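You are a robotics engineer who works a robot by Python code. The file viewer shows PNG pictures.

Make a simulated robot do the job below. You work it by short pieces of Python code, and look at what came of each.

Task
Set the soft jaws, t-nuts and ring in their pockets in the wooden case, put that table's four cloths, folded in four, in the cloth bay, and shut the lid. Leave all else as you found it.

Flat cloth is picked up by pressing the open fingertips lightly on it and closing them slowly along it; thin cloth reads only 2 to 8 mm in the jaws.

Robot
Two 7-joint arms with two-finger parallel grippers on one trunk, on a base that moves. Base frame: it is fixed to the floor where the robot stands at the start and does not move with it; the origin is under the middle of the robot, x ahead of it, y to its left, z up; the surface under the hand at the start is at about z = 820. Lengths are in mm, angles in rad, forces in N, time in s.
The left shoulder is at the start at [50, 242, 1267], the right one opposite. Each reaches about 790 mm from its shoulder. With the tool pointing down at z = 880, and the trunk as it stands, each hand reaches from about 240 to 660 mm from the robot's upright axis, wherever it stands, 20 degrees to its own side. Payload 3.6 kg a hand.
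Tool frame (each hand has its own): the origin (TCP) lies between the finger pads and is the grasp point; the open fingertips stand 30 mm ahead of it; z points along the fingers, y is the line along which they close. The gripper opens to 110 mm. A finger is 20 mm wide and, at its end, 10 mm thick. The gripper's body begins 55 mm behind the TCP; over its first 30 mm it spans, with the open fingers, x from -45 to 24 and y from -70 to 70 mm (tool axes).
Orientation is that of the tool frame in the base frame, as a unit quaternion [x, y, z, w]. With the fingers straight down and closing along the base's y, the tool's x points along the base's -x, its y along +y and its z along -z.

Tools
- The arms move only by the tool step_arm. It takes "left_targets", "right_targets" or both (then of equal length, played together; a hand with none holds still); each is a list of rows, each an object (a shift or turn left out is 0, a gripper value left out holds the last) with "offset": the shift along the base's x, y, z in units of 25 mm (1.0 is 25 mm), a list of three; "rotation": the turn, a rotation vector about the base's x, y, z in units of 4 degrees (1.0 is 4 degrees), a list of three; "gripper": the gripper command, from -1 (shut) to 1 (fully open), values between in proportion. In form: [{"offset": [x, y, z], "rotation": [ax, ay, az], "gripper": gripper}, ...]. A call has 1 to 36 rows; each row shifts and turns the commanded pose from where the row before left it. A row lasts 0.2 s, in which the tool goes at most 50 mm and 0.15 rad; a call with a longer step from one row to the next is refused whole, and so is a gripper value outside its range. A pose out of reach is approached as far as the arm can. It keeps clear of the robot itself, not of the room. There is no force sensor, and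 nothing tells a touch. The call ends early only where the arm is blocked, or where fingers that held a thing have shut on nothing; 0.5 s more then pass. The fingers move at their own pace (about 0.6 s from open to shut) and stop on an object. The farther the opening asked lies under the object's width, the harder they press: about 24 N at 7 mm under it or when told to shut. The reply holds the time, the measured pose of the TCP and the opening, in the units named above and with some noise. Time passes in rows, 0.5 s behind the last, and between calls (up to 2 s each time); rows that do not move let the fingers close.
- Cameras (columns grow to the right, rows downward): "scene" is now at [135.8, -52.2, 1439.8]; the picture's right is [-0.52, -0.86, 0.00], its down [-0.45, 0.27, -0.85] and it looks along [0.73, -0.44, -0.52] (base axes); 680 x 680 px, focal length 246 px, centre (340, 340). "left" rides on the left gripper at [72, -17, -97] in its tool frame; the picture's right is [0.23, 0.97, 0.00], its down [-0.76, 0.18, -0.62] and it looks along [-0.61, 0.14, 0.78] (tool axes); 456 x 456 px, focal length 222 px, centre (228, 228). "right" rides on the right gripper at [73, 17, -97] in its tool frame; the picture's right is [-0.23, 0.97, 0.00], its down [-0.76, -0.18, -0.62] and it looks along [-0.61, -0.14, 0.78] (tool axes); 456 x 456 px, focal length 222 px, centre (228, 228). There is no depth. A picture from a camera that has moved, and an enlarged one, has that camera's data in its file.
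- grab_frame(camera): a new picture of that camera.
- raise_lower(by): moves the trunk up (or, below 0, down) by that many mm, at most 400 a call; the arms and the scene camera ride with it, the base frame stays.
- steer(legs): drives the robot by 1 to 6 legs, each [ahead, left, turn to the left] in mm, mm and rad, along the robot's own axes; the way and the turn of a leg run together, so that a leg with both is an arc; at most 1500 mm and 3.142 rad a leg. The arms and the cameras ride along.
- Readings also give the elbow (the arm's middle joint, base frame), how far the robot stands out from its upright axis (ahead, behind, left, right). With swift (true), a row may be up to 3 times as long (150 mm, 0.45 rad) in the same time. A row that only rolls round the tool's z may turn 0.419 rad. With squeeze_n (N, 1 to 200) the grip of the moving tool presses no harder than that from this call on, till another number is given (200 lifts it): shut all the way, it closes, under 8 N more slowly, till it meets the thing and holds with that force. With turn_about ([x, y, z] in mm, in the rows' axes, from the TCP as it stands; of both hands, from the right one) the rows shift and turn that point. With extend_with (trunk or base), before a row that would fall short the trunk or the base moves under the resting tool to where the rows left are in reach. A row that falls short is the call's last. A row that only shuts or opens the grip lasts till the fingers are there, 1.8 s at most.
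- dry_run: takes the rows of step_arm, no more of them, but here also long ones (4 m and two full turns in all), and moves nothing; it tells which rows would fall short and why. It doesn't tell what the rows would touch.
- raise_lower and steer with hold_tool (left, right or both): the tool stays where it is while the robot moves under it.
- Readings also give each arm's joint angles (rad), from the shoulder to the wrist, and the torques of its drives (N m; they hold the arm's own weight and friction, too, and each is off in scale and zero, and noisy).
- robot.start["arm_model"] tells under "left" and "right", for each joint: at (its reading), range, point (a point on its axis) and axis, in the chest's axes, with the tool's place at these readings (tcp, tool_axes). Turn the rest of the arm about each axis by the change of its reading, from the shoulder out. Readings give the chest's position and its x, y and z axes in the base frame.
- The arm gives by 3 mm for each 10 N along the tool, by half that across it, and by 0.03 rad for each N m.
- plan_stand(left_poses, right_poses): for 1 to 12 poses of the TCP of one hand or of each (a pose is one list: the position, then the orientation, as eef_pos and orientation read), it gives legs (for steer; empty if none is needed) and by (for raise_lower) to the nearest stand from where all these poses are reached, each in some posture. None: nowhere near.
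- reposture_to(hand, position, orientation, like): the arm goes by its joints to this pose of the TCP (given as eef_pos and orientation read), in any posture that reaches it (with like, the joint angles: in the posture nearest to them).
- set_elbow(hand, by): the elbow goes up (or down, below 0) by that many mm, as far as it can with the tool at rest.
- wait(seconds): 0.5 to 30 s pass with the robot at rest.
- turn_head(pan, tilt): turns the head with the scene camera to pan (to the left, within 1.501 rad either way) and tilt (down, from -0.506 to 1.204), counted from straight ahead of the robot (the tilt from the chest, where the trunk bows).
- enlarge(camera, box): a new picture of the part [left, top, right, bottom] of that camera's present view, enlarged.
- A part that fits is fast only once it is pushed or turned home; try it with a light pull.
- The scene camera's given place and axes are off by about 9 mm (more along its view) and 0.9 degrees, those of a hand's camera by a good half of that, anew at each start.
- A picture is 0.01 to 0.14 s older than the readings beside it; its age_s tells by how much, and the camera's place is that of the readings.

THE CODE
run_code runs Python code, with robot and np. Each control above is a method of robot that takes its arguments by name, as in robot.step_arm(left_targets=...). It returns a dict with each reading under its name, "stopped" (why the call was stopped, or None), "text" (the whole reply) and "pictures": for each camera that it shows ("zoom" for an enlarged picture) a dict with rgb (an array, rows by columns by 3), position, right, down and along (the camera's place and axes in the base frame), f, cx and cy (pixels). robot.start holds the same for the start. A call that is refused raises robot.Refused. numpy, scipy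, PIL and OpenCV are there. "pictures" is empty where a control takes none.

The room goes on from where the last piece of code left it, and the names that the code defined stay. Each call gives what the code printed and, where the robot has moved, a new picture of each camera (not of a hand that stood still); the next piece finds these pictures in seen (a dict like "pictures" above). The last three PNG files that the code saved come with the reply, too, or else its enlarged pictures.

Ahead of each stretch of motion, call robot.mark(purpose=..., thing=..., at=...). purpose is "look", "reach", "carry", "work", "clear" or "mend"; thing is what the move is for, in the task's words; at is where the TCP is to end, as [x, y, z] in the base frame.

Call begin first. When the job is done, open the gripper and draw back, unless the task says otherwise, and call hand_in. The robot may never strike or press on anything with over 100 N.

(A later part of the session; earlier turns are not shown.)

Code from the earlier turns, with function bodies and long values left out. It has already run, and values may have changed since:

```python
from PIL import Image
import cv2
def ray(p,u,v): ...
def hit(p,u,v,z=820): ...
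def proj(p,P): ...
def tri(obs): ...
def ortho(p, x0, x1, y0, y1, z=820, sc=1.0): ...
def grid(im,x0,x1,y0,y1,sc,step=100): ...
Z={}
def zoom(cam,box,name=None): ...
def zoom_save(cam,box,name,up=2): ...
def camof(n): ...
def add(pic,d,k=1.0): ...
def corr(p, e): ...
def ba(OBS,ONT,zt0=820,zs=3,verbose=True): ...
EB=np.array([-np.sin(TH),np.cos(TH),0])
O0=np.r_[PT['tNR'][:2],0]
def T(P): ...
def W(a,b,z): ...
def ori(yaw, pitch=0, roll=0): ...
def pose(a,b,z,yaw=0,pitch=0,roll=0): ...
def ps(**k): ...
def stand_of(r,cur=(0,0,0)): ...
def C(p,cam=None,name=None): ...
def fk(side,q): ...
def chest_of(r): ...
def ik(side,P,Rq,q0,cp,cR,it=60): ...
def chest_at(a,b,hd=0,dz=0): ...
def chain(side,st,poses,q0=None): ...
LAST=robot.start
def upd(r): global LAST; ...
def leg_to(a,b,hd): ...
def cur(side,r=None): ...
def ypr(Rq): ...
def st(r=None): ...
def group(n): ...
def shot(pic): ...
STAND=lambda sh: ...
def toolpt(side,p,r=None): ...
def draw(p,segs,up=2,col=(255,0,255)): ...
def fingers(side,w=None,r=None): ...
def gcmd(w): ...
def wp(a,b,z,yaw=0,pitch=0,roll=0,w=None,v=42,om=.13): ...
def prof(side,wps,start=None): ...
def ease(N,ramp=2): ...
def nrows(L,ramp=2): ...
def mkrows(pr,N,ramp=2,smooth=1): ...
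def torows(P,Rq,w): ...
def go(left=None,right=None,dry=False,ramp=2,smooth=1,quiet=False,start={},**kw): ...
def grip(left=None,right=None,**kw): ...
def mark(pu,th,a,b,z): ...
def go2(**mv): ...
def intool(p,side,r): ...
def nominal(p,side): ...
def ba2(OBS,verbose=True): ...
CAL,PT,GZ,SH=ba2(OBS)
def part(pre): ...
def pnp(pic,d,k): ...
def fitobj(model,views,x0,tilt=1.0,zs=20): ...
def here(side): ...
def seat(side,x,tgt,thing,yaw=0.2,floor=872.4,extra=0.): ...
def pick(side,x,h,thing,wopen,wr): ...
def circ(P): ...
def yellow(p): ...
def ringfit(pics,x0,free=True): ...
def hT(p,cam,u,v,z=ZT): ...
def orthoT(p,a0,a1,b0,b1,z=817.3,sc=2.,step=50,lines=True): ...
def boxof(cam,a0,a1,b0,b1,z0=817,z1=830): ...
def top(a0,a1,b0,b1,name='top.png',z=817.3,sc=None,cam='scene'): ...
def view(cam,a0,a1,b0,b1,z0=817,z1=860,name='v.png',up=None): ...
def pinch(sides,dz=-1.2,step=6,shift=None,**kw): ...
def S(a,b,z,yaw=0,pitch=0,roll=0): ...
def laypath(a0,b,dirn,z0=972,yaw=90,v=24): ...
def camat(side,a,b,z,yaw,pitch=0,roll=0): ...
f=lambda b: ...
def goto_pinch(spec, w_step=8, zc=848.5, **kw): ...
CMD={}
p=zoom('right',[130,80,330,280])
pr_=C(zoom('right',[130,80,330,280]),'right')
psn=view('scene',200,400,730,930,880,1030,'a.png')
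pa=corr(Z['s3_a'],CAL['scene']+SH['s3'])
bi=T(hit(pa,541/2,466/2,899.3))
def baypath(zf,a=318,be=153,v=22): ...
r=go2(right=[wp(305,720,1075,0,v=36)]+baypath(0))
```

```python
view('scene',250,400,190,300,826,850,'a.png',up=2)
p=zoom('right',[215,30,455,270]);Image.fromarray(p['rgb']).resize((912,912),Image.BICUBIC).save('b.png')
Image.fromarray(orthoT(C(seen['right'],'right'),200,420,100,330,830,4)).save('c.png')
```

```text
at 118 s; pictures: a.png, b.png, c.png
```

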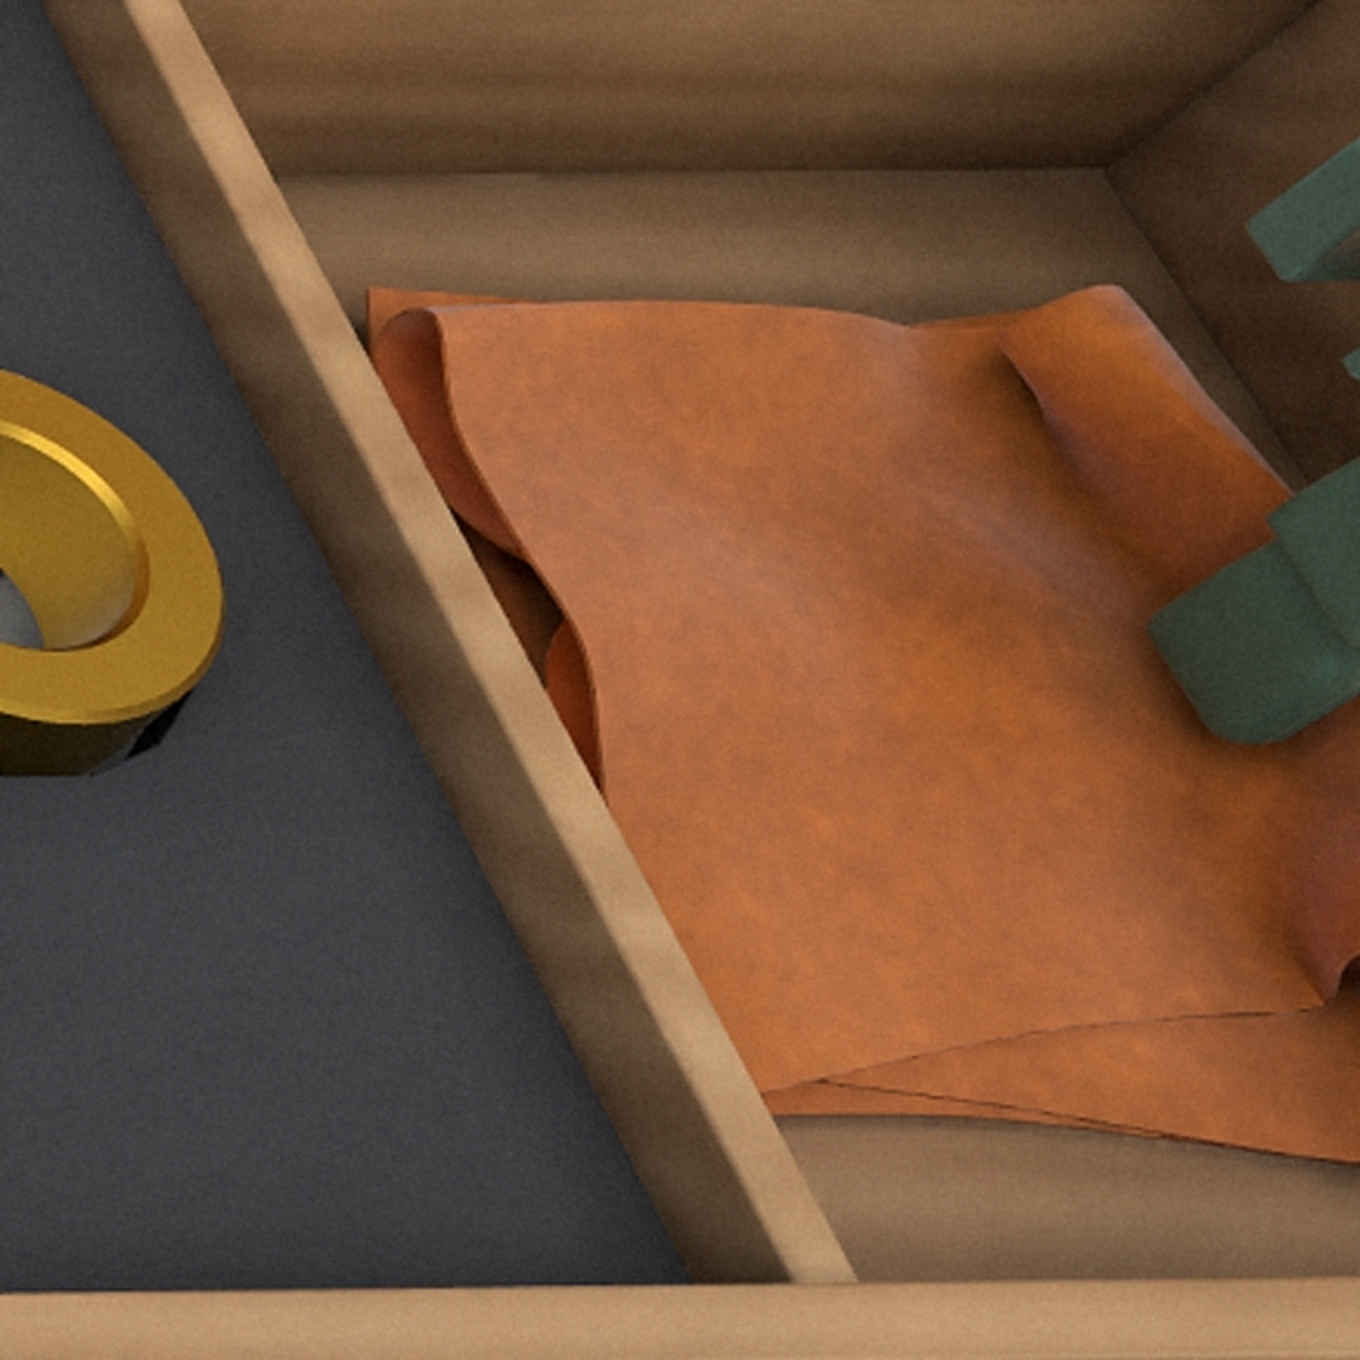

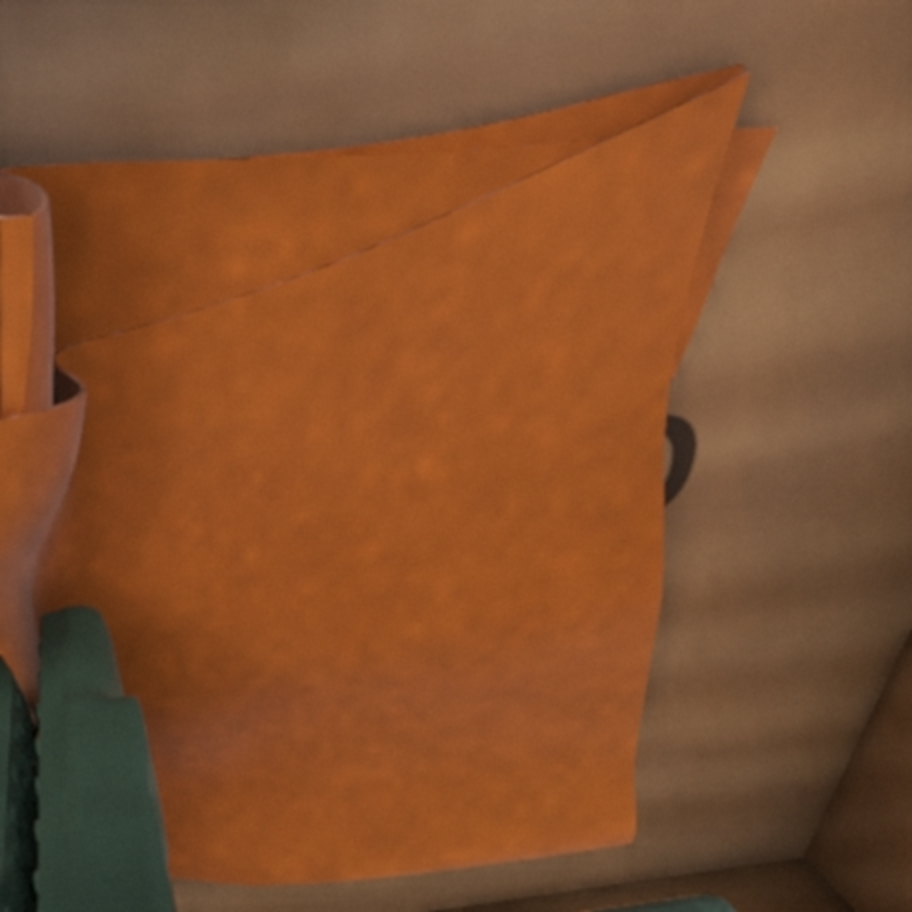

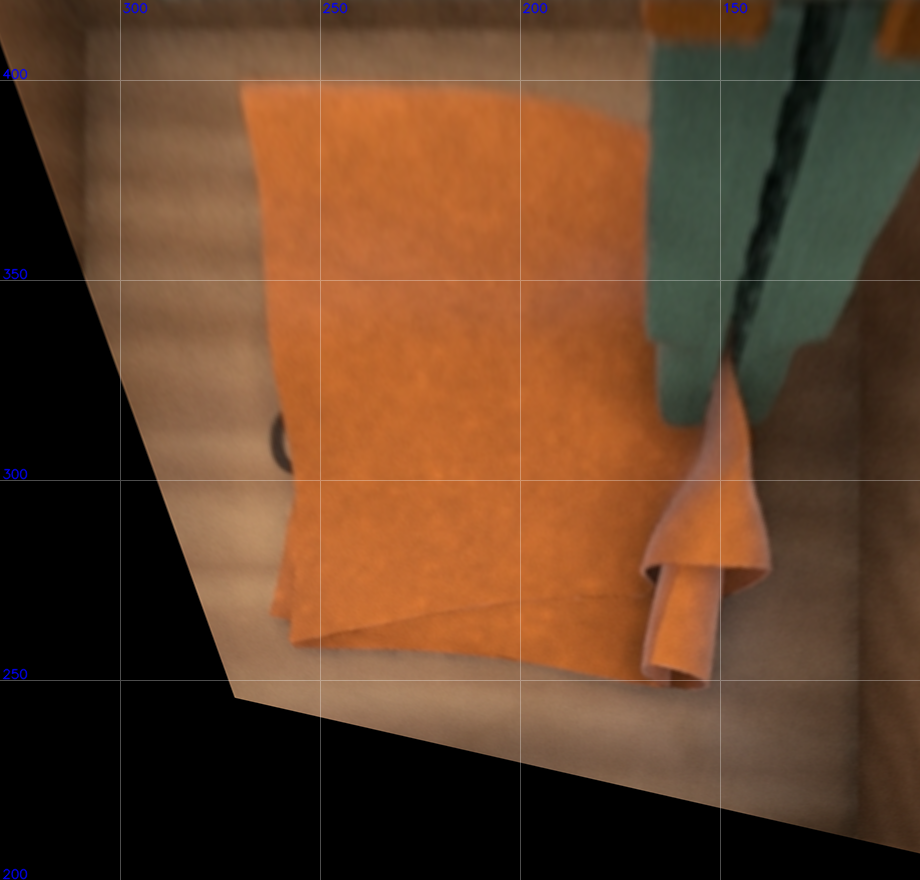

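```python
mark('clear','cloths',316,156,960)
r=grip(right=28)
r=go2(right=[wp(317.6,152,905,0,v=18),wp(315,160,965,5,v=30),wp(310,300,1000,30,w=48)])
r=robot.plan_stand(right_poses=[pose(473,756,848,90),pose(318,153,885,0)],left_poses=[pose(477,964,848,90)]);print(r['text'],stand_of(r,LAST['robot x, y, heading']))
view('scene',200,430,100,330,826,900,'a.png');
```

```text
grip 48.2 27.8 None
10 rows
t 122.5 stopped None | base [-128.   770.4] -0.4 chest z 1267.3
  left [ 290.  1129.6  970. ] ypr [90.1 -0.4  0.2] w 48.2 q [1.5, 1.19, -1.73, 1.88, -2.17, 1.55, -1.3] elb [  63.3 1293.4 1240.1] tq [14.1, 1.9, 8.2, 2.0, 0.0, -0.1, -0.3]
  right [311.  299.5 999.6] ypr [29.8 -0.3 -0.4] w 48.8 q [1.52, 1.28, -1.64, 1.6, 2.01, -1.64, 0.3] elb [  33.7  240.8 1248.1] tq [10.3, 1.5, 7.5, 0.4, -0.0, 0.1, 0.0]
legs: []
by: -300.0 (array([-128. ,  770.4]), np.float64(-0.4), -300.0)
at 122 s; pictures: scene, right, a.png
```

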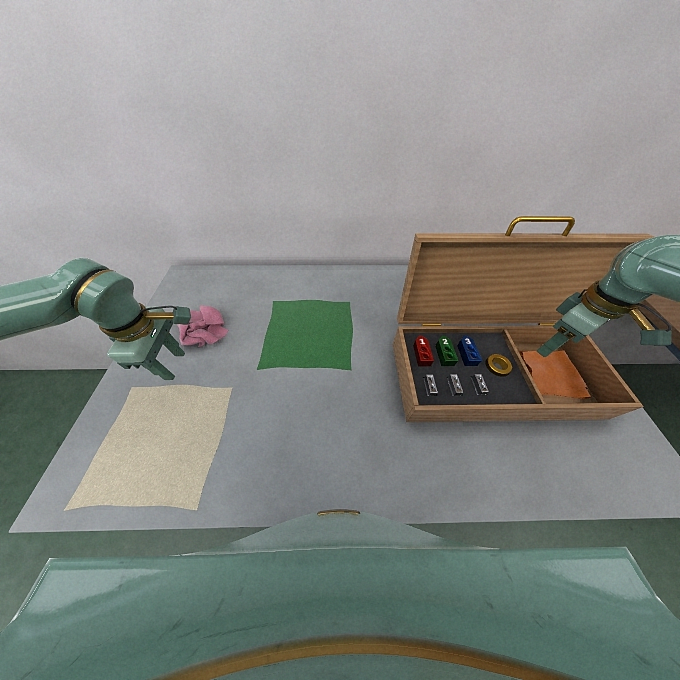

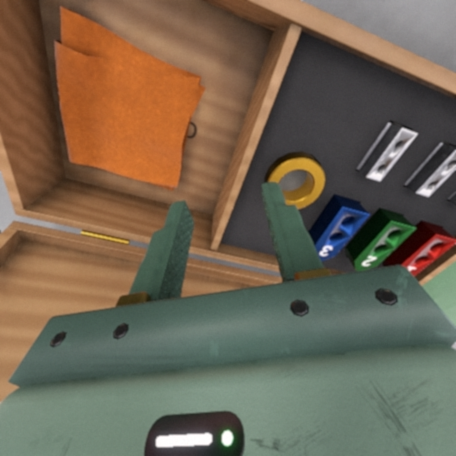

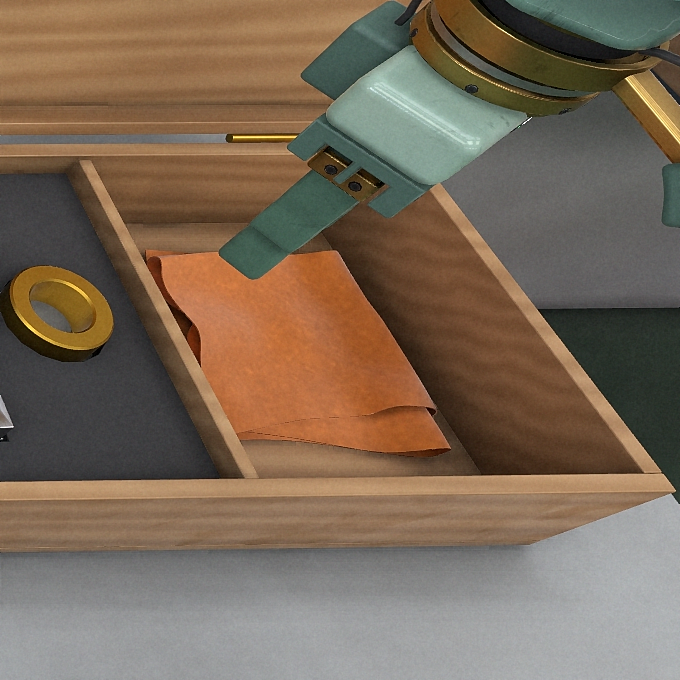

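```python
Z['s20']=seen['scene']
p=zoom('scene',[385,205,525,345],'s20_a');Image.fromarray(p['rgb']).save('a.png')
p=zoom('scene',[495,195,665,365],'s20_b');Image.fromarray(p['rgb']).save('b.png')
Image.fromarray(Z['s3']['rgb'][190:340,230:480]).resize((1250,750),Image.BICUBIC).save('c.png')
```

```text
at 122 s; pictures: a.png, b.png, c.png
```

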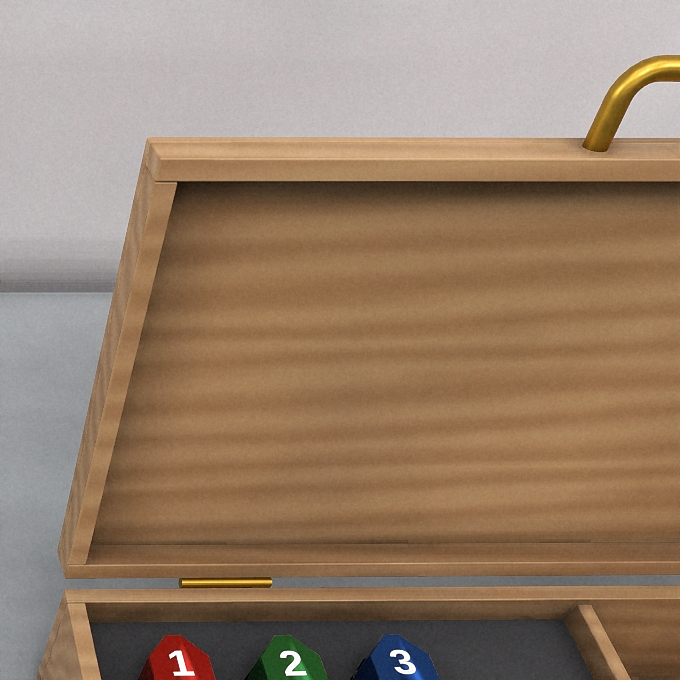

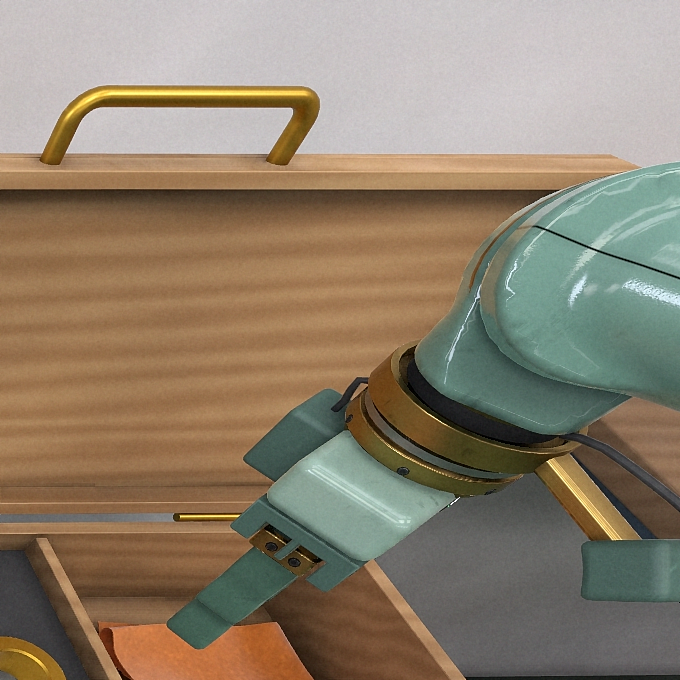

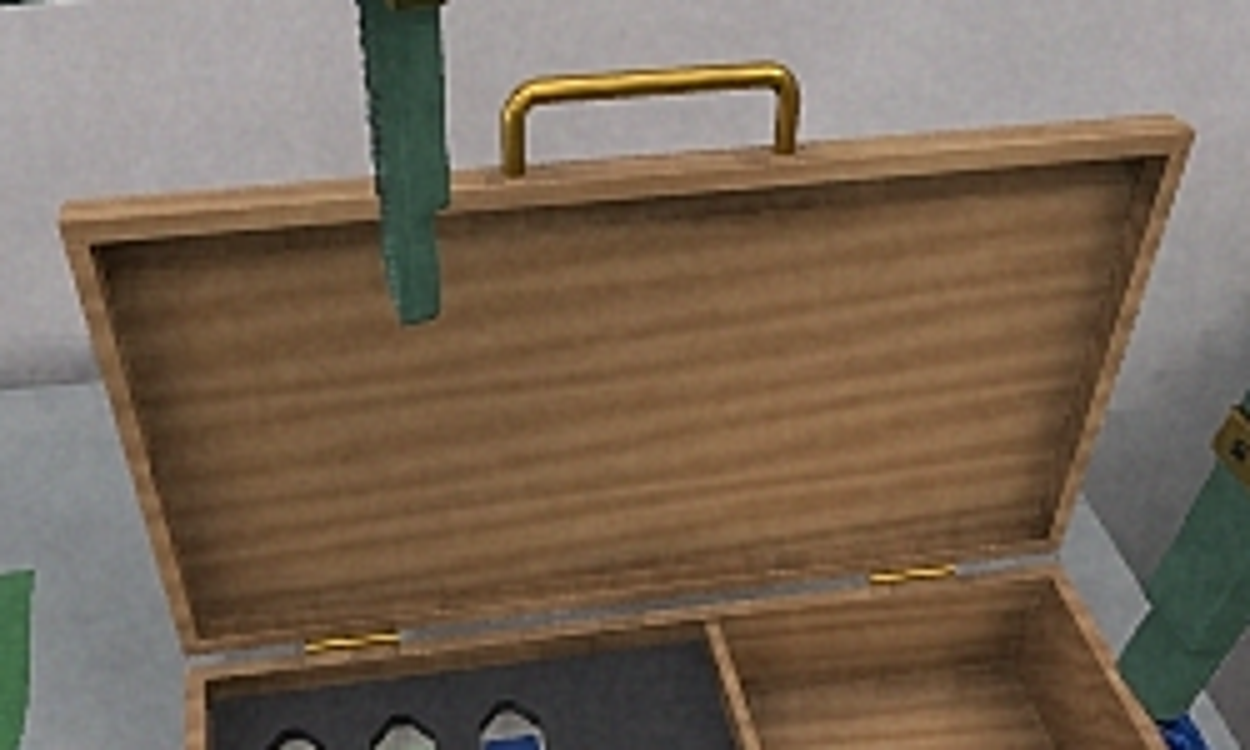

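```python
A=C(Z['s20_a'],'scene');Bq=C(Z['s20_b'],'scene');s3c=corr(Z['s3'],CAL['scene']+SH['s3'])
f=lambda u,v:(s3c,230+u/5,190+v/5)
for n,o in dict(lidTLfront=[(A,160,159),f(60,226)],lidTLback=[(A,147,138),f(64,205)],lidBL=[(A,66,578),f(185,654)],caseFL=[(A,66,590),f(186,670)],hingeL=[(A,180,583),f(305,646)],hingeR=[(Bq,175,517),f(870,579)],legL=[(Bq,51,162),f(514,174)],legR=[(Bq,278,162),f(785,150)],barMid=[(Bq,205,96),f(650,80)]).items():
    X,e=tri(o);print(n,T(X),np.round(e,1))
def onb(p,u,v,b):
    o,d=ray(p,u,v);return T(o+d*(b-(o-O0)@EB)/(d@EB))
for n,(u,v) in dict(TLf=(160,159),TLb=(147,138),BLf=(66,578),BLb=(57,552),caseFL=(66,590)).items(): print(n,onb(A,u,v,609.5))
print('bar',onb(Bq,205,96,357),'legs',onb(Bq,51,162,415),onb(Bq,278,162,299))
```

```text
lidTLfront [ 472.5  607.9 1132.1] [0.6 0.6]
lidTLback [ 493.6  608.4 1129. ] [0.6 0.6]
lidBL [431.6 607.7 908.2] [0.5 0.5]
caseFL [424.9 608.1 904.4] [0.5 0.5]
hingeL [429.4 544.2 905.8] [0.4 0.4]
hingeR [432.9 221.2 901.7] [0.1 0.1]
legL [ 481.7  418.6 1132.6] [0.2 0.2]
legR [ 483.3  297.4 1132.3] [0.6 0.6]
barMid [ 482.4  361.4 1167.4] [0.4 0.4]
TLf [ 468.3  609.5 1135.3]
TLb [ 490.6  609.5 1131.4]
BLf [426.9 609.5 913. ]
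BLb [451.  609.5 906.8]
caseFL [421.7 609.5 909.1]
bar [ 487.2  357.  1164.4] legs [ 486.3  415.  1129.7] [ 481.5  299.  1132.7]
at 122 s; pictures: none, as the robot has not moved
```

```python
mark('reach','cloths',473,757,930)
r=upd(robot.steer(legs=[leg_to(-120,826,0)]));st()
r=go2(right=[wp(318,480,1020,50),wp(335,690,1030,80),wp(400,757,1030,90),wp(445,757,1030,90,w=48)],left=[wp(380,1080,1010,90),wp(448,964,1030,90,w=48)])
if r:
    r=upd(robot.raise_lower(by=-100));st()
```

```text
t 124.1 stopped None | base [-120.3  828.7] 0.2 chest z 1267.4
  left [ 295.2 1188.1  969.9] ypr [90.5 -0.4  0.3] w 48.2 q [1.5, 1.19, -1.73, 1.89, -2.17, 1.55, -1.3] elb [  68.  1349.5 1240. ] tq [14.1, 1.6, 8.0, 1.9, 0.0, -0.1, -0.2]
  right [321.8 358.7 999.8] ypr [30.1 -0.1 -0.3] w 48.8 q [1.52, 1.28, -1.64, 1.6, 2.01, -1.64, 0.3] elb [  44.3  297.4 1248.2] tq [10.5, 1.2, 7.8, 0.0, 0.0, 0.0, -0.0]
13 rows
t 127.6 stopped None | base [-120.4  828.7] 0.2 chest z 1266.9
  left [ 448.2  963.8 1029.6] ypr [89.9  0.2 -0.1] w 48.2 q [1.62, 0.35, -1.67, 1.18, -2.1, 1.75, -1.29] elb [ 230.6 1152.3 1253. ] tq [22.6, 0.8, 7.7, 1.0, 0.0, -0.1, -0.2]
  right [ 444.4  757.  1029.9] ypr [90.2 -0.1  0.2] w 48.8 q [1.55, 0.2, -1.54, 1.08, 2.07, -1.86, -0.1] elb [ 238.9  554.4 1233.8] tq [17.3, -0.2, 6.6, 0.6, -0.1, 0.1, 0.0]
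t 129.3 stopped None | base [-120.4  828.7] 0.2 chest z 1168.0
  left [447.6 964.3 931.6] ypr [89.9  0.1 -0.3] w 48.2 q [1.8, 0.42, -1.83, 1.36, -1.95, 1.63, -1.13] elb [ 252.9 1171.4 1177.9] tq [21.4, -0.2, 7.8, -0.3, 0.0, -0.2, -0.3]
  right [443.5 756.3 931.1] ypr [90.1 -0.2  0.1] w 48.8 q [1.56, 0.27, -1.43, 1.27, 2.03, -1.97, 0.06] elb [ 261.4  532.5 1116.1] tq [16.7, -1.2, 7.0, 0.6, -0.1, 0.1, -0.0]
at 129 s; pictures: scene, right, left
```

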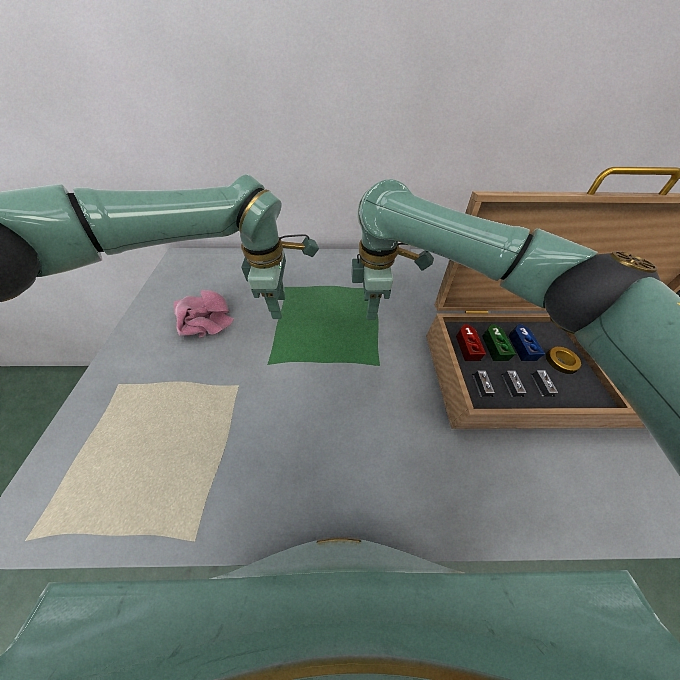

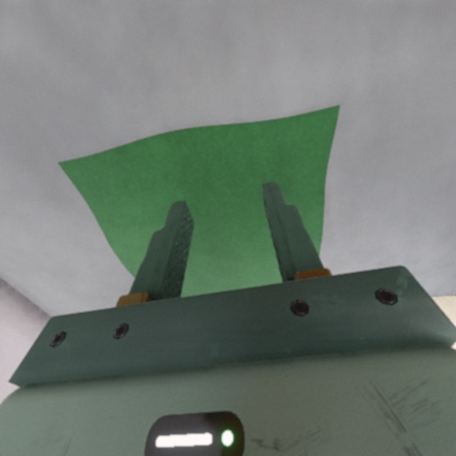

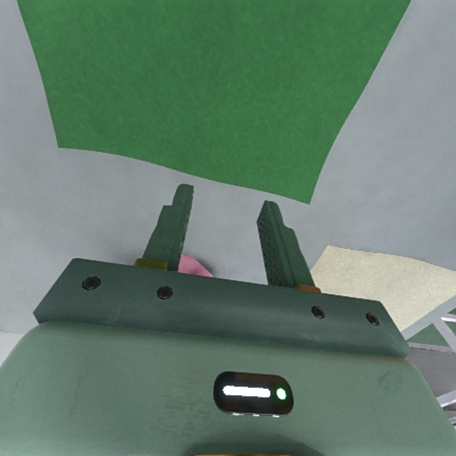

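```python
print('R',hT(seen['right'],'right',58,163,819.5),hT(seen['right'],'right',340,105,819.5),hT(seen['right'],'right',200,127,819.5))
print('L',hT(seen['left'],'left',59,147,820),hT(seen['left'],'left',309,204,820),hT(seen['left'],'left',175,171,820))
print(LAST['chest position'],LAST['chest axes'],T(LAST['chest position']))
go(right=[wp(473,757,848,90)],left=[wp(476,963,848,90)],dry=True)
top(330,620,710,1010,'a.png')
Z['pink6']=view('scene',390,580,1090,1290,817,870,'b.png')
```

```text
R [601.9 723.5] [342.  732.1] [459.6 722.8]
L [606.2 986.9] [345.5 992.8] [496.4 986.7]
[474.0, 243.8, 1168.0] [[0.9091, -0.3826, -0.1645], [0.3879, 0.9217, -0.0001], [0.1517, -0.0638, 0.9864]] [ -62.9  829.5 1168. ]
4 rows: every row is in reach
at 129 s; pictures: scene, a.png, b.png
```

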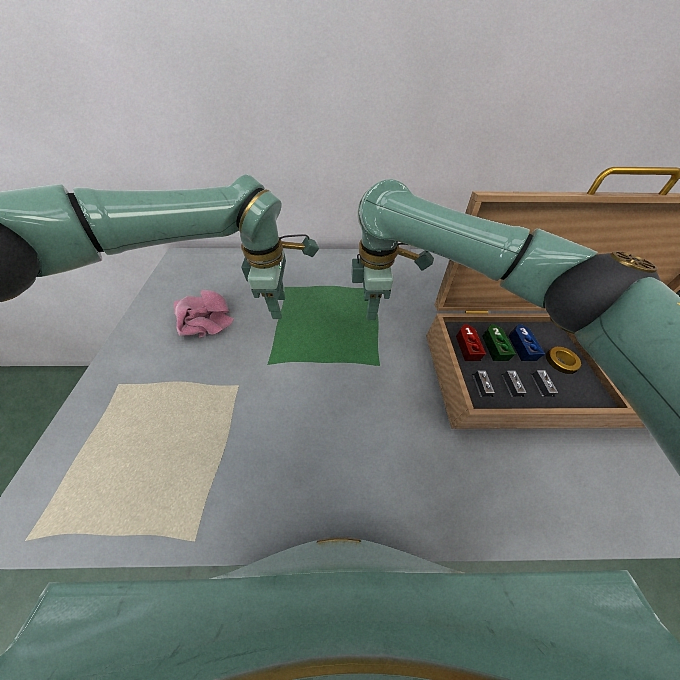

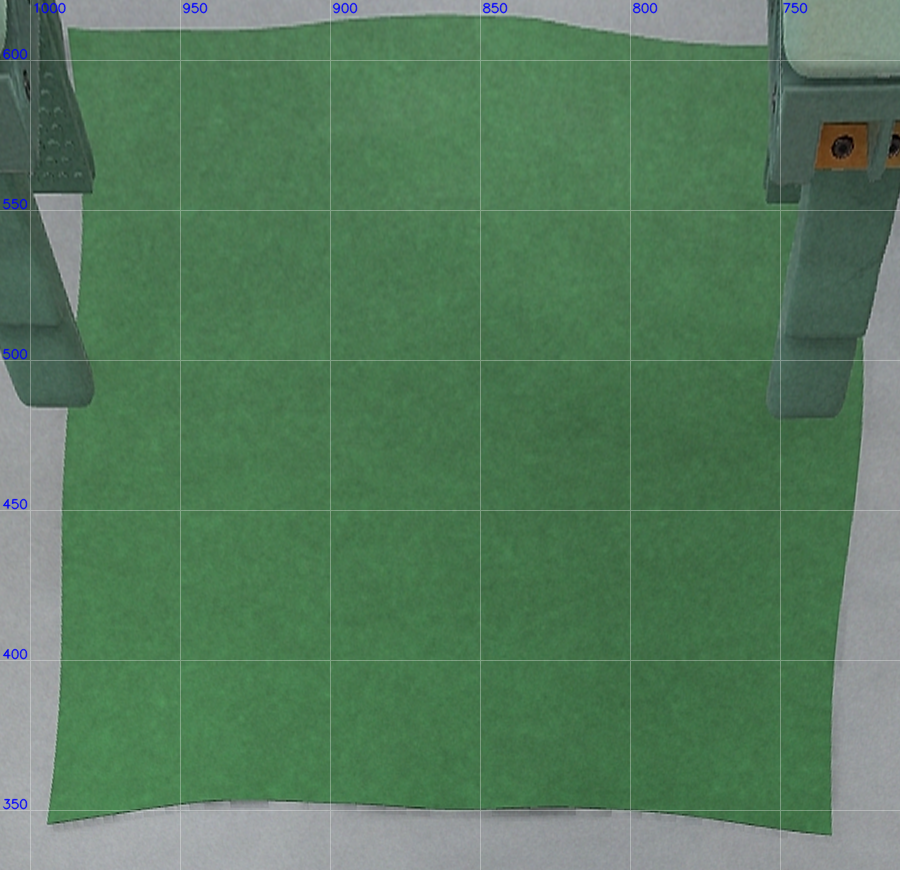

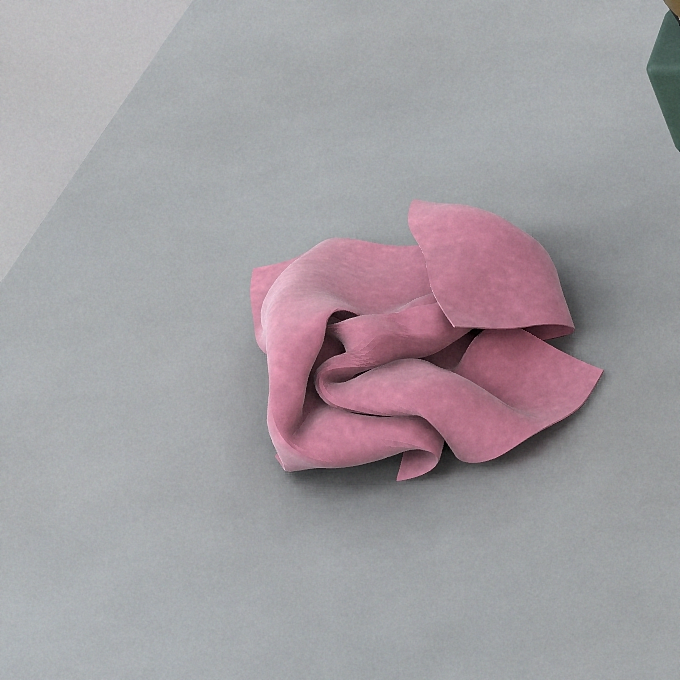

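```python
mark('reach','cloths',471.5,754,848)
r=goto_pinch(dict(right=(471.5,754,90),left=(475.3,962,90)),w_step=6,zc=847.5)
ok=2.5<r['left_grip_width']<8 and 2.5<r['right_grip_width']<8
print([hT(r['pictures'][sd],sd,228,100) for sd in ('left','right')] if r['pictures'] else None)
def lay(a0,b,dirn,L=229):
    k=L/229
    return [wp(a0,b,940,90,v=26),wp(a0+dirn*4,b,984,90,v=24),wp(a0+dirn*34*k,b,968,90,v=20),wp(a0+dirn*114*k,b,945,90,v=22),wp(a0+dirn*174*k,b,905,90,0,dirn*7,v=24),wp(a0+dirn*212*k,b,872,90,0,dirn*13,v=22),wp(a0+dirn*L,b,861,90,0,dirn*15,v=16)]
if ok:
    mark('work','cloths',243,754,861)
    r=go2(right=lay(471.5,753.5,-1),left=lay(475.3,962.5,-1,232.8),start=CMD)
    top(170,460,710,1010,'a.png')
```

```text
t 138.3 stopped None | base [-120.3  828.6] 0.2 chest z 1168.0
  left [475.8 961.2 851.7] ypr [90.1 -0.1 -0.2] w 2.0 q [1.64, 0.3, -1.84, 1.08, -1.95, 1.5, -1.22] elb [ 261.3 1136.1 1127. ] tq [15.5, 0.9, 2.2, 0.6, 0.0, 0.1, -0.3]
  right [471.5 754.1 849.3] ypr [90.2  0.3 -0.3] w 3.2 q [1.41, 0.17, -1.4, 1.0, 1.8, -1.79, -0.2] elb [ 254.7  563.3 1071. ] tq [14.4, -0.7, 4.2, 0.9, -0.1, 0.0, 0.0]
None
at 138 s; pictures: scene, right, left
```

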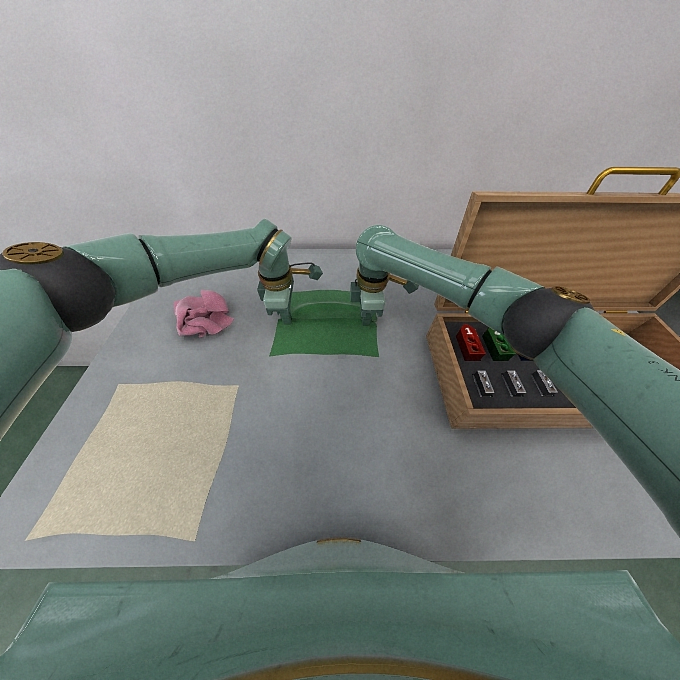

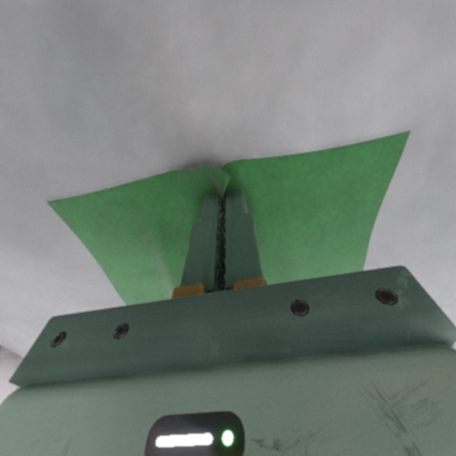

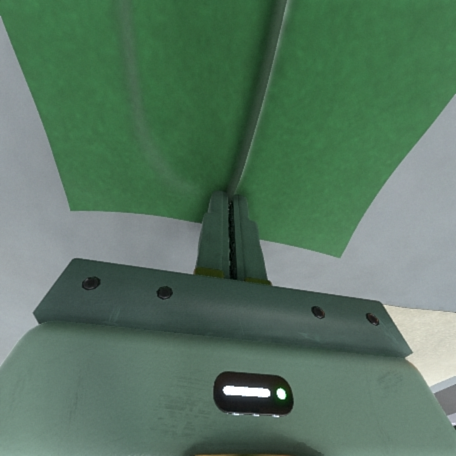

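```python
print('R',hT(seen['right'],'right',47,202,819.5),hT(seen['right'],'right',410,131,819.5))
print('L',hT(seen['left'],'left',71,211,821),hT(seen['left'],'left',340,257,821))
mark('work','cloths',243,754,861)
r=go2(right=lay(471.5,753.5,-1),left=lay(475.3,962.5,-1,232.8),start=CMD)
top(170,460,710,1010,'a.png');
```

```text
R [585.5 726.4] [366.1 730.2]
L [583.2 991.6] [369.3 990.9]
20 rows
t 142.8 stopped None | base [-120.3  828.6] 0.2 chest z 1167.8
  left [243.  962.4 859.4] ypr [ 90.1   0.  -14.5] w 2.0 q [1.69, 0.63, -2.01, 2.34, -2.66, 1.58, -0.2] elb [ 223.3 1233.9 1139.1] tq [14.4, 0.1, 5.9, 2.7, -0.3, 0.1, -0.2]
  right [243.7 753.5 859.5] ypr [ 89.9   0.2 -14.9] w 2.0 q [1.4, 0.49, -1.7, 2.25, 1.53, -1.93, 0.85] elb [ 229.3  466.9 1066.1] tq [11.7, -0.4, 6.4, 1.8, -0.1, -0.2, -0.0]
at 143 s; pictures: scene, right, left, a.png
```

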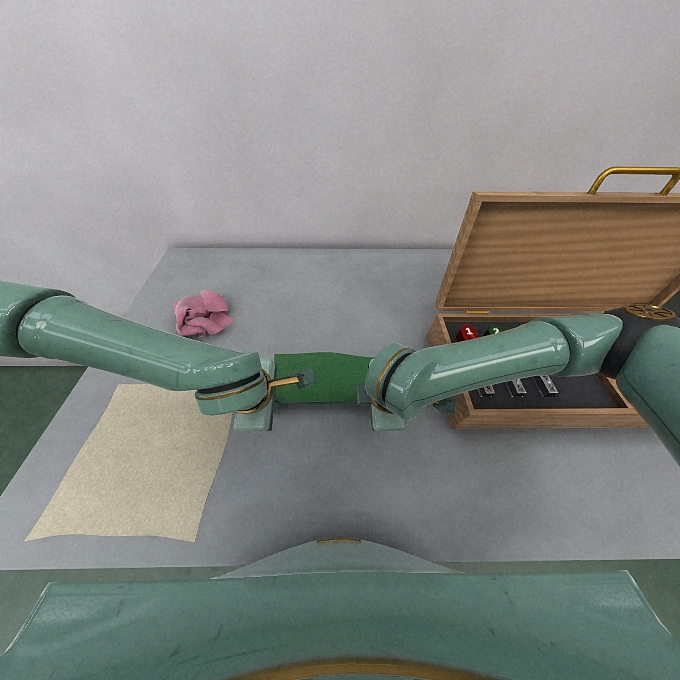

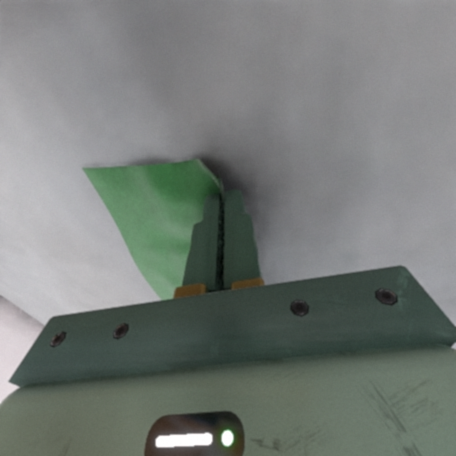

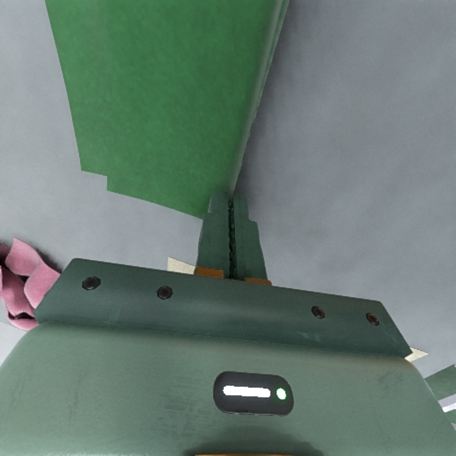

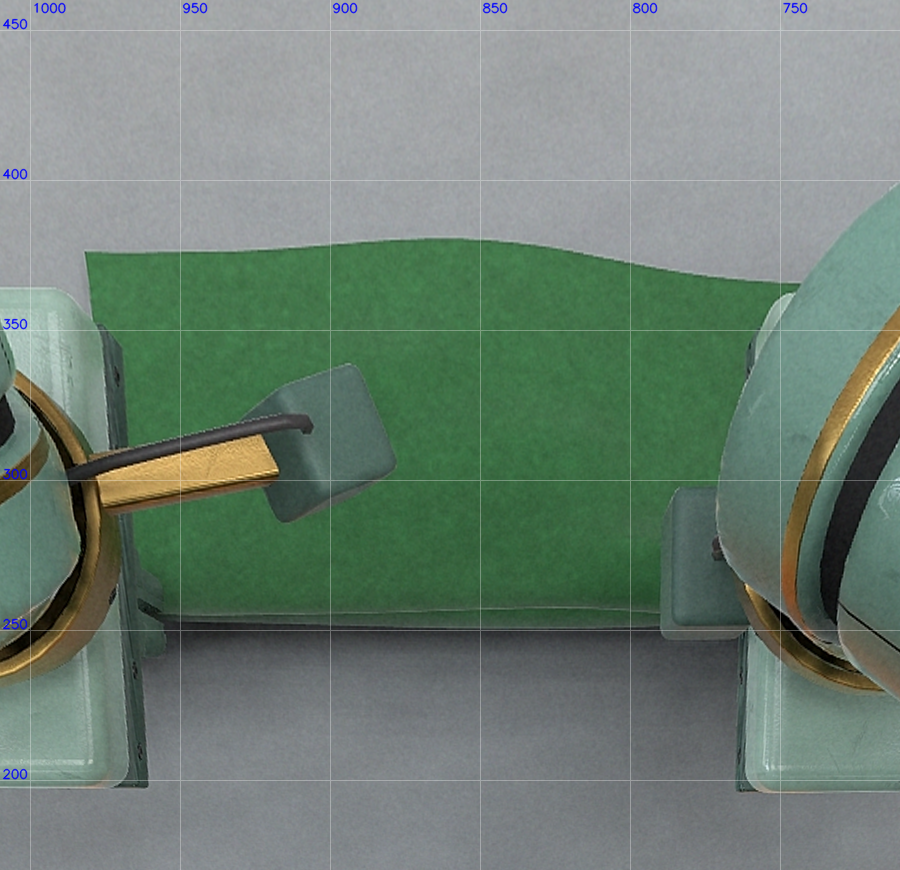

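```python
p=zoom('right',[70,110,250,290]);Image.fromarray(p['rgb']).resize((912,912),Image.BICUBIC).save('a.png')
p=zoom('left',[60,70,260,270]);Image.fromarray(p['rgb']).resize((912,912),Image.BICUBIC).save('b.png')
print('R',hT(seen['right'],'right',82,168,820),'L',hT(seen['left'],'left',82,170,822),hT(seen['left'],'left',107,189,821))
```

```text
R [364.6 719.5] L [371.7 979.5] [351.5 990.4]
at 143 s; pictures: a.png, b.png
```

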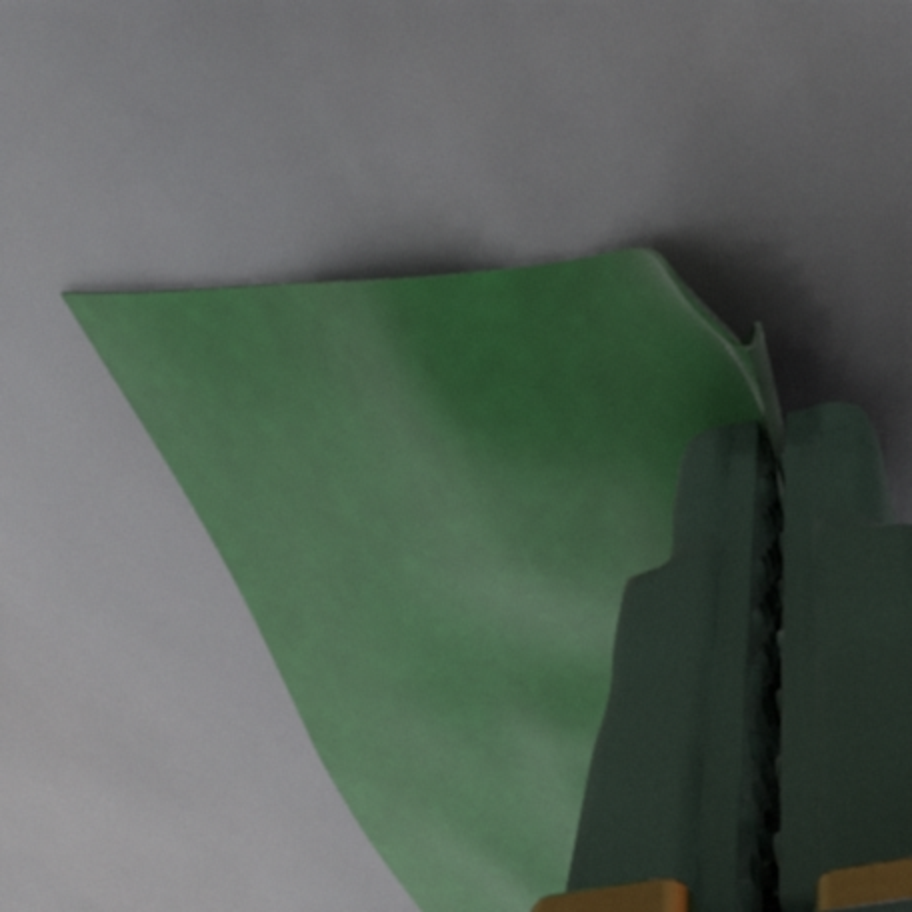

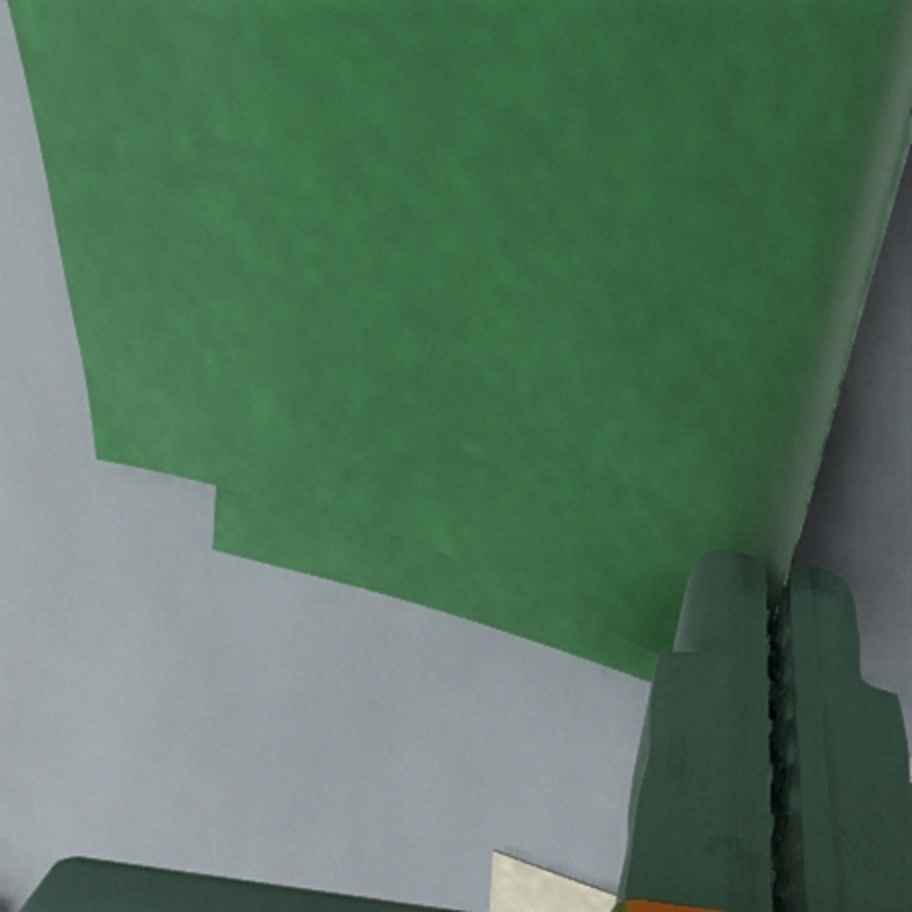

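```python
def contrast(im,lo=1,hi=99,ch=1,mask=None):
    g=cv2.GaussianBlur(im.astype(np.float32).sum(2),(0,0),2);m=mask if mask is not None else np.ones(g.shape,bool);a,b=np.percentile(g[m],[lo,hi]);return np.clip((g-a)/(b-a)*255,0,255).astype(np.uint8)
p=C(zoom('right',[60,100,280,320]),'right');im=orthoT(p,220,400,700,880,824,5,lines=False);m=(im[...,1].astype(int)-im[...,0]>20)
Image.fromarray(np.hstack([orthoT(p,220,400,700,880,824,5),np.dstack([contrast(im,mask=m)]*3)])).save('a.png')
```

```text
at 143 s; pictures: a.png
```

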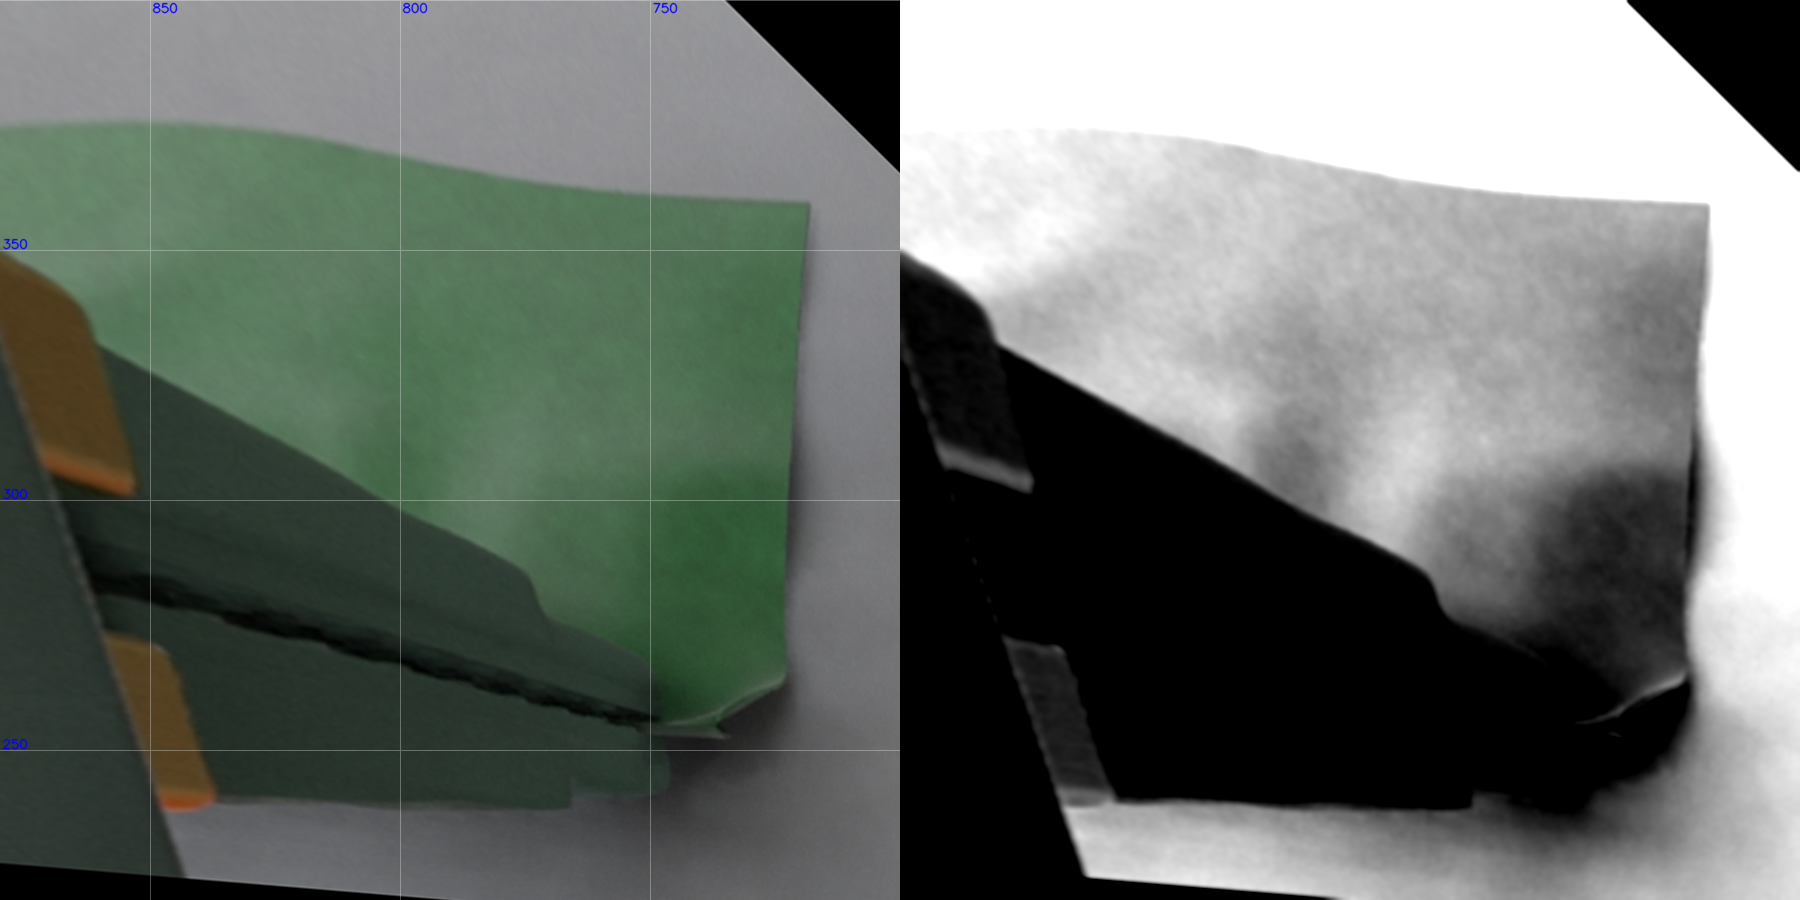

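```python
mark('mend','cloths',262,753,990)
r=go2(right=[wp(256,753,920,90,0,-6,v=24),wp(262,752.5,990,90,v=24)],left=[wp(256,962.5,920,90,0,-6,v=24),wp(262,963,990,90,v=24)])
pr_=C(zoom('right',[150,80,310,240]),'right');Image.fromarray(pr_['rgb']).resize((912,912),Image.BICUBIC).save('a.png')
psn=view('scene',180,340,710,1010,830,970,'b.png')
```

```text
8 rows
t 144.8 stopped None | base [-120.4  828.7] 0.2 chest z 1167.7
  left [262.1 963.2 990.8] ypr [89.9 -0.3 -0.2] w 2.0 q [1.95, 0.69, -1.74, 2.21, -1.99, 1.73, -0.6] elb [ 211.2 1247.4 1214.1] tq [15.4, 0.8, 7.1, -0.3, 0.0, 0.3, -0.2]
  right [261.1 753.1 990.8] ypr [90.2 -0.1 -0.2] w 2.0 q [1.75, 0.5, -1.53, 2.12, 2.25, -1.96, 0.69] elb [ 245.6  463.8 1170. ] tq [12.6, 1.1, 6.9, -0.0, -0.0, -0.4, 0.0]
at 146 s; pictures: scene, right, left, a.png, b.png
```

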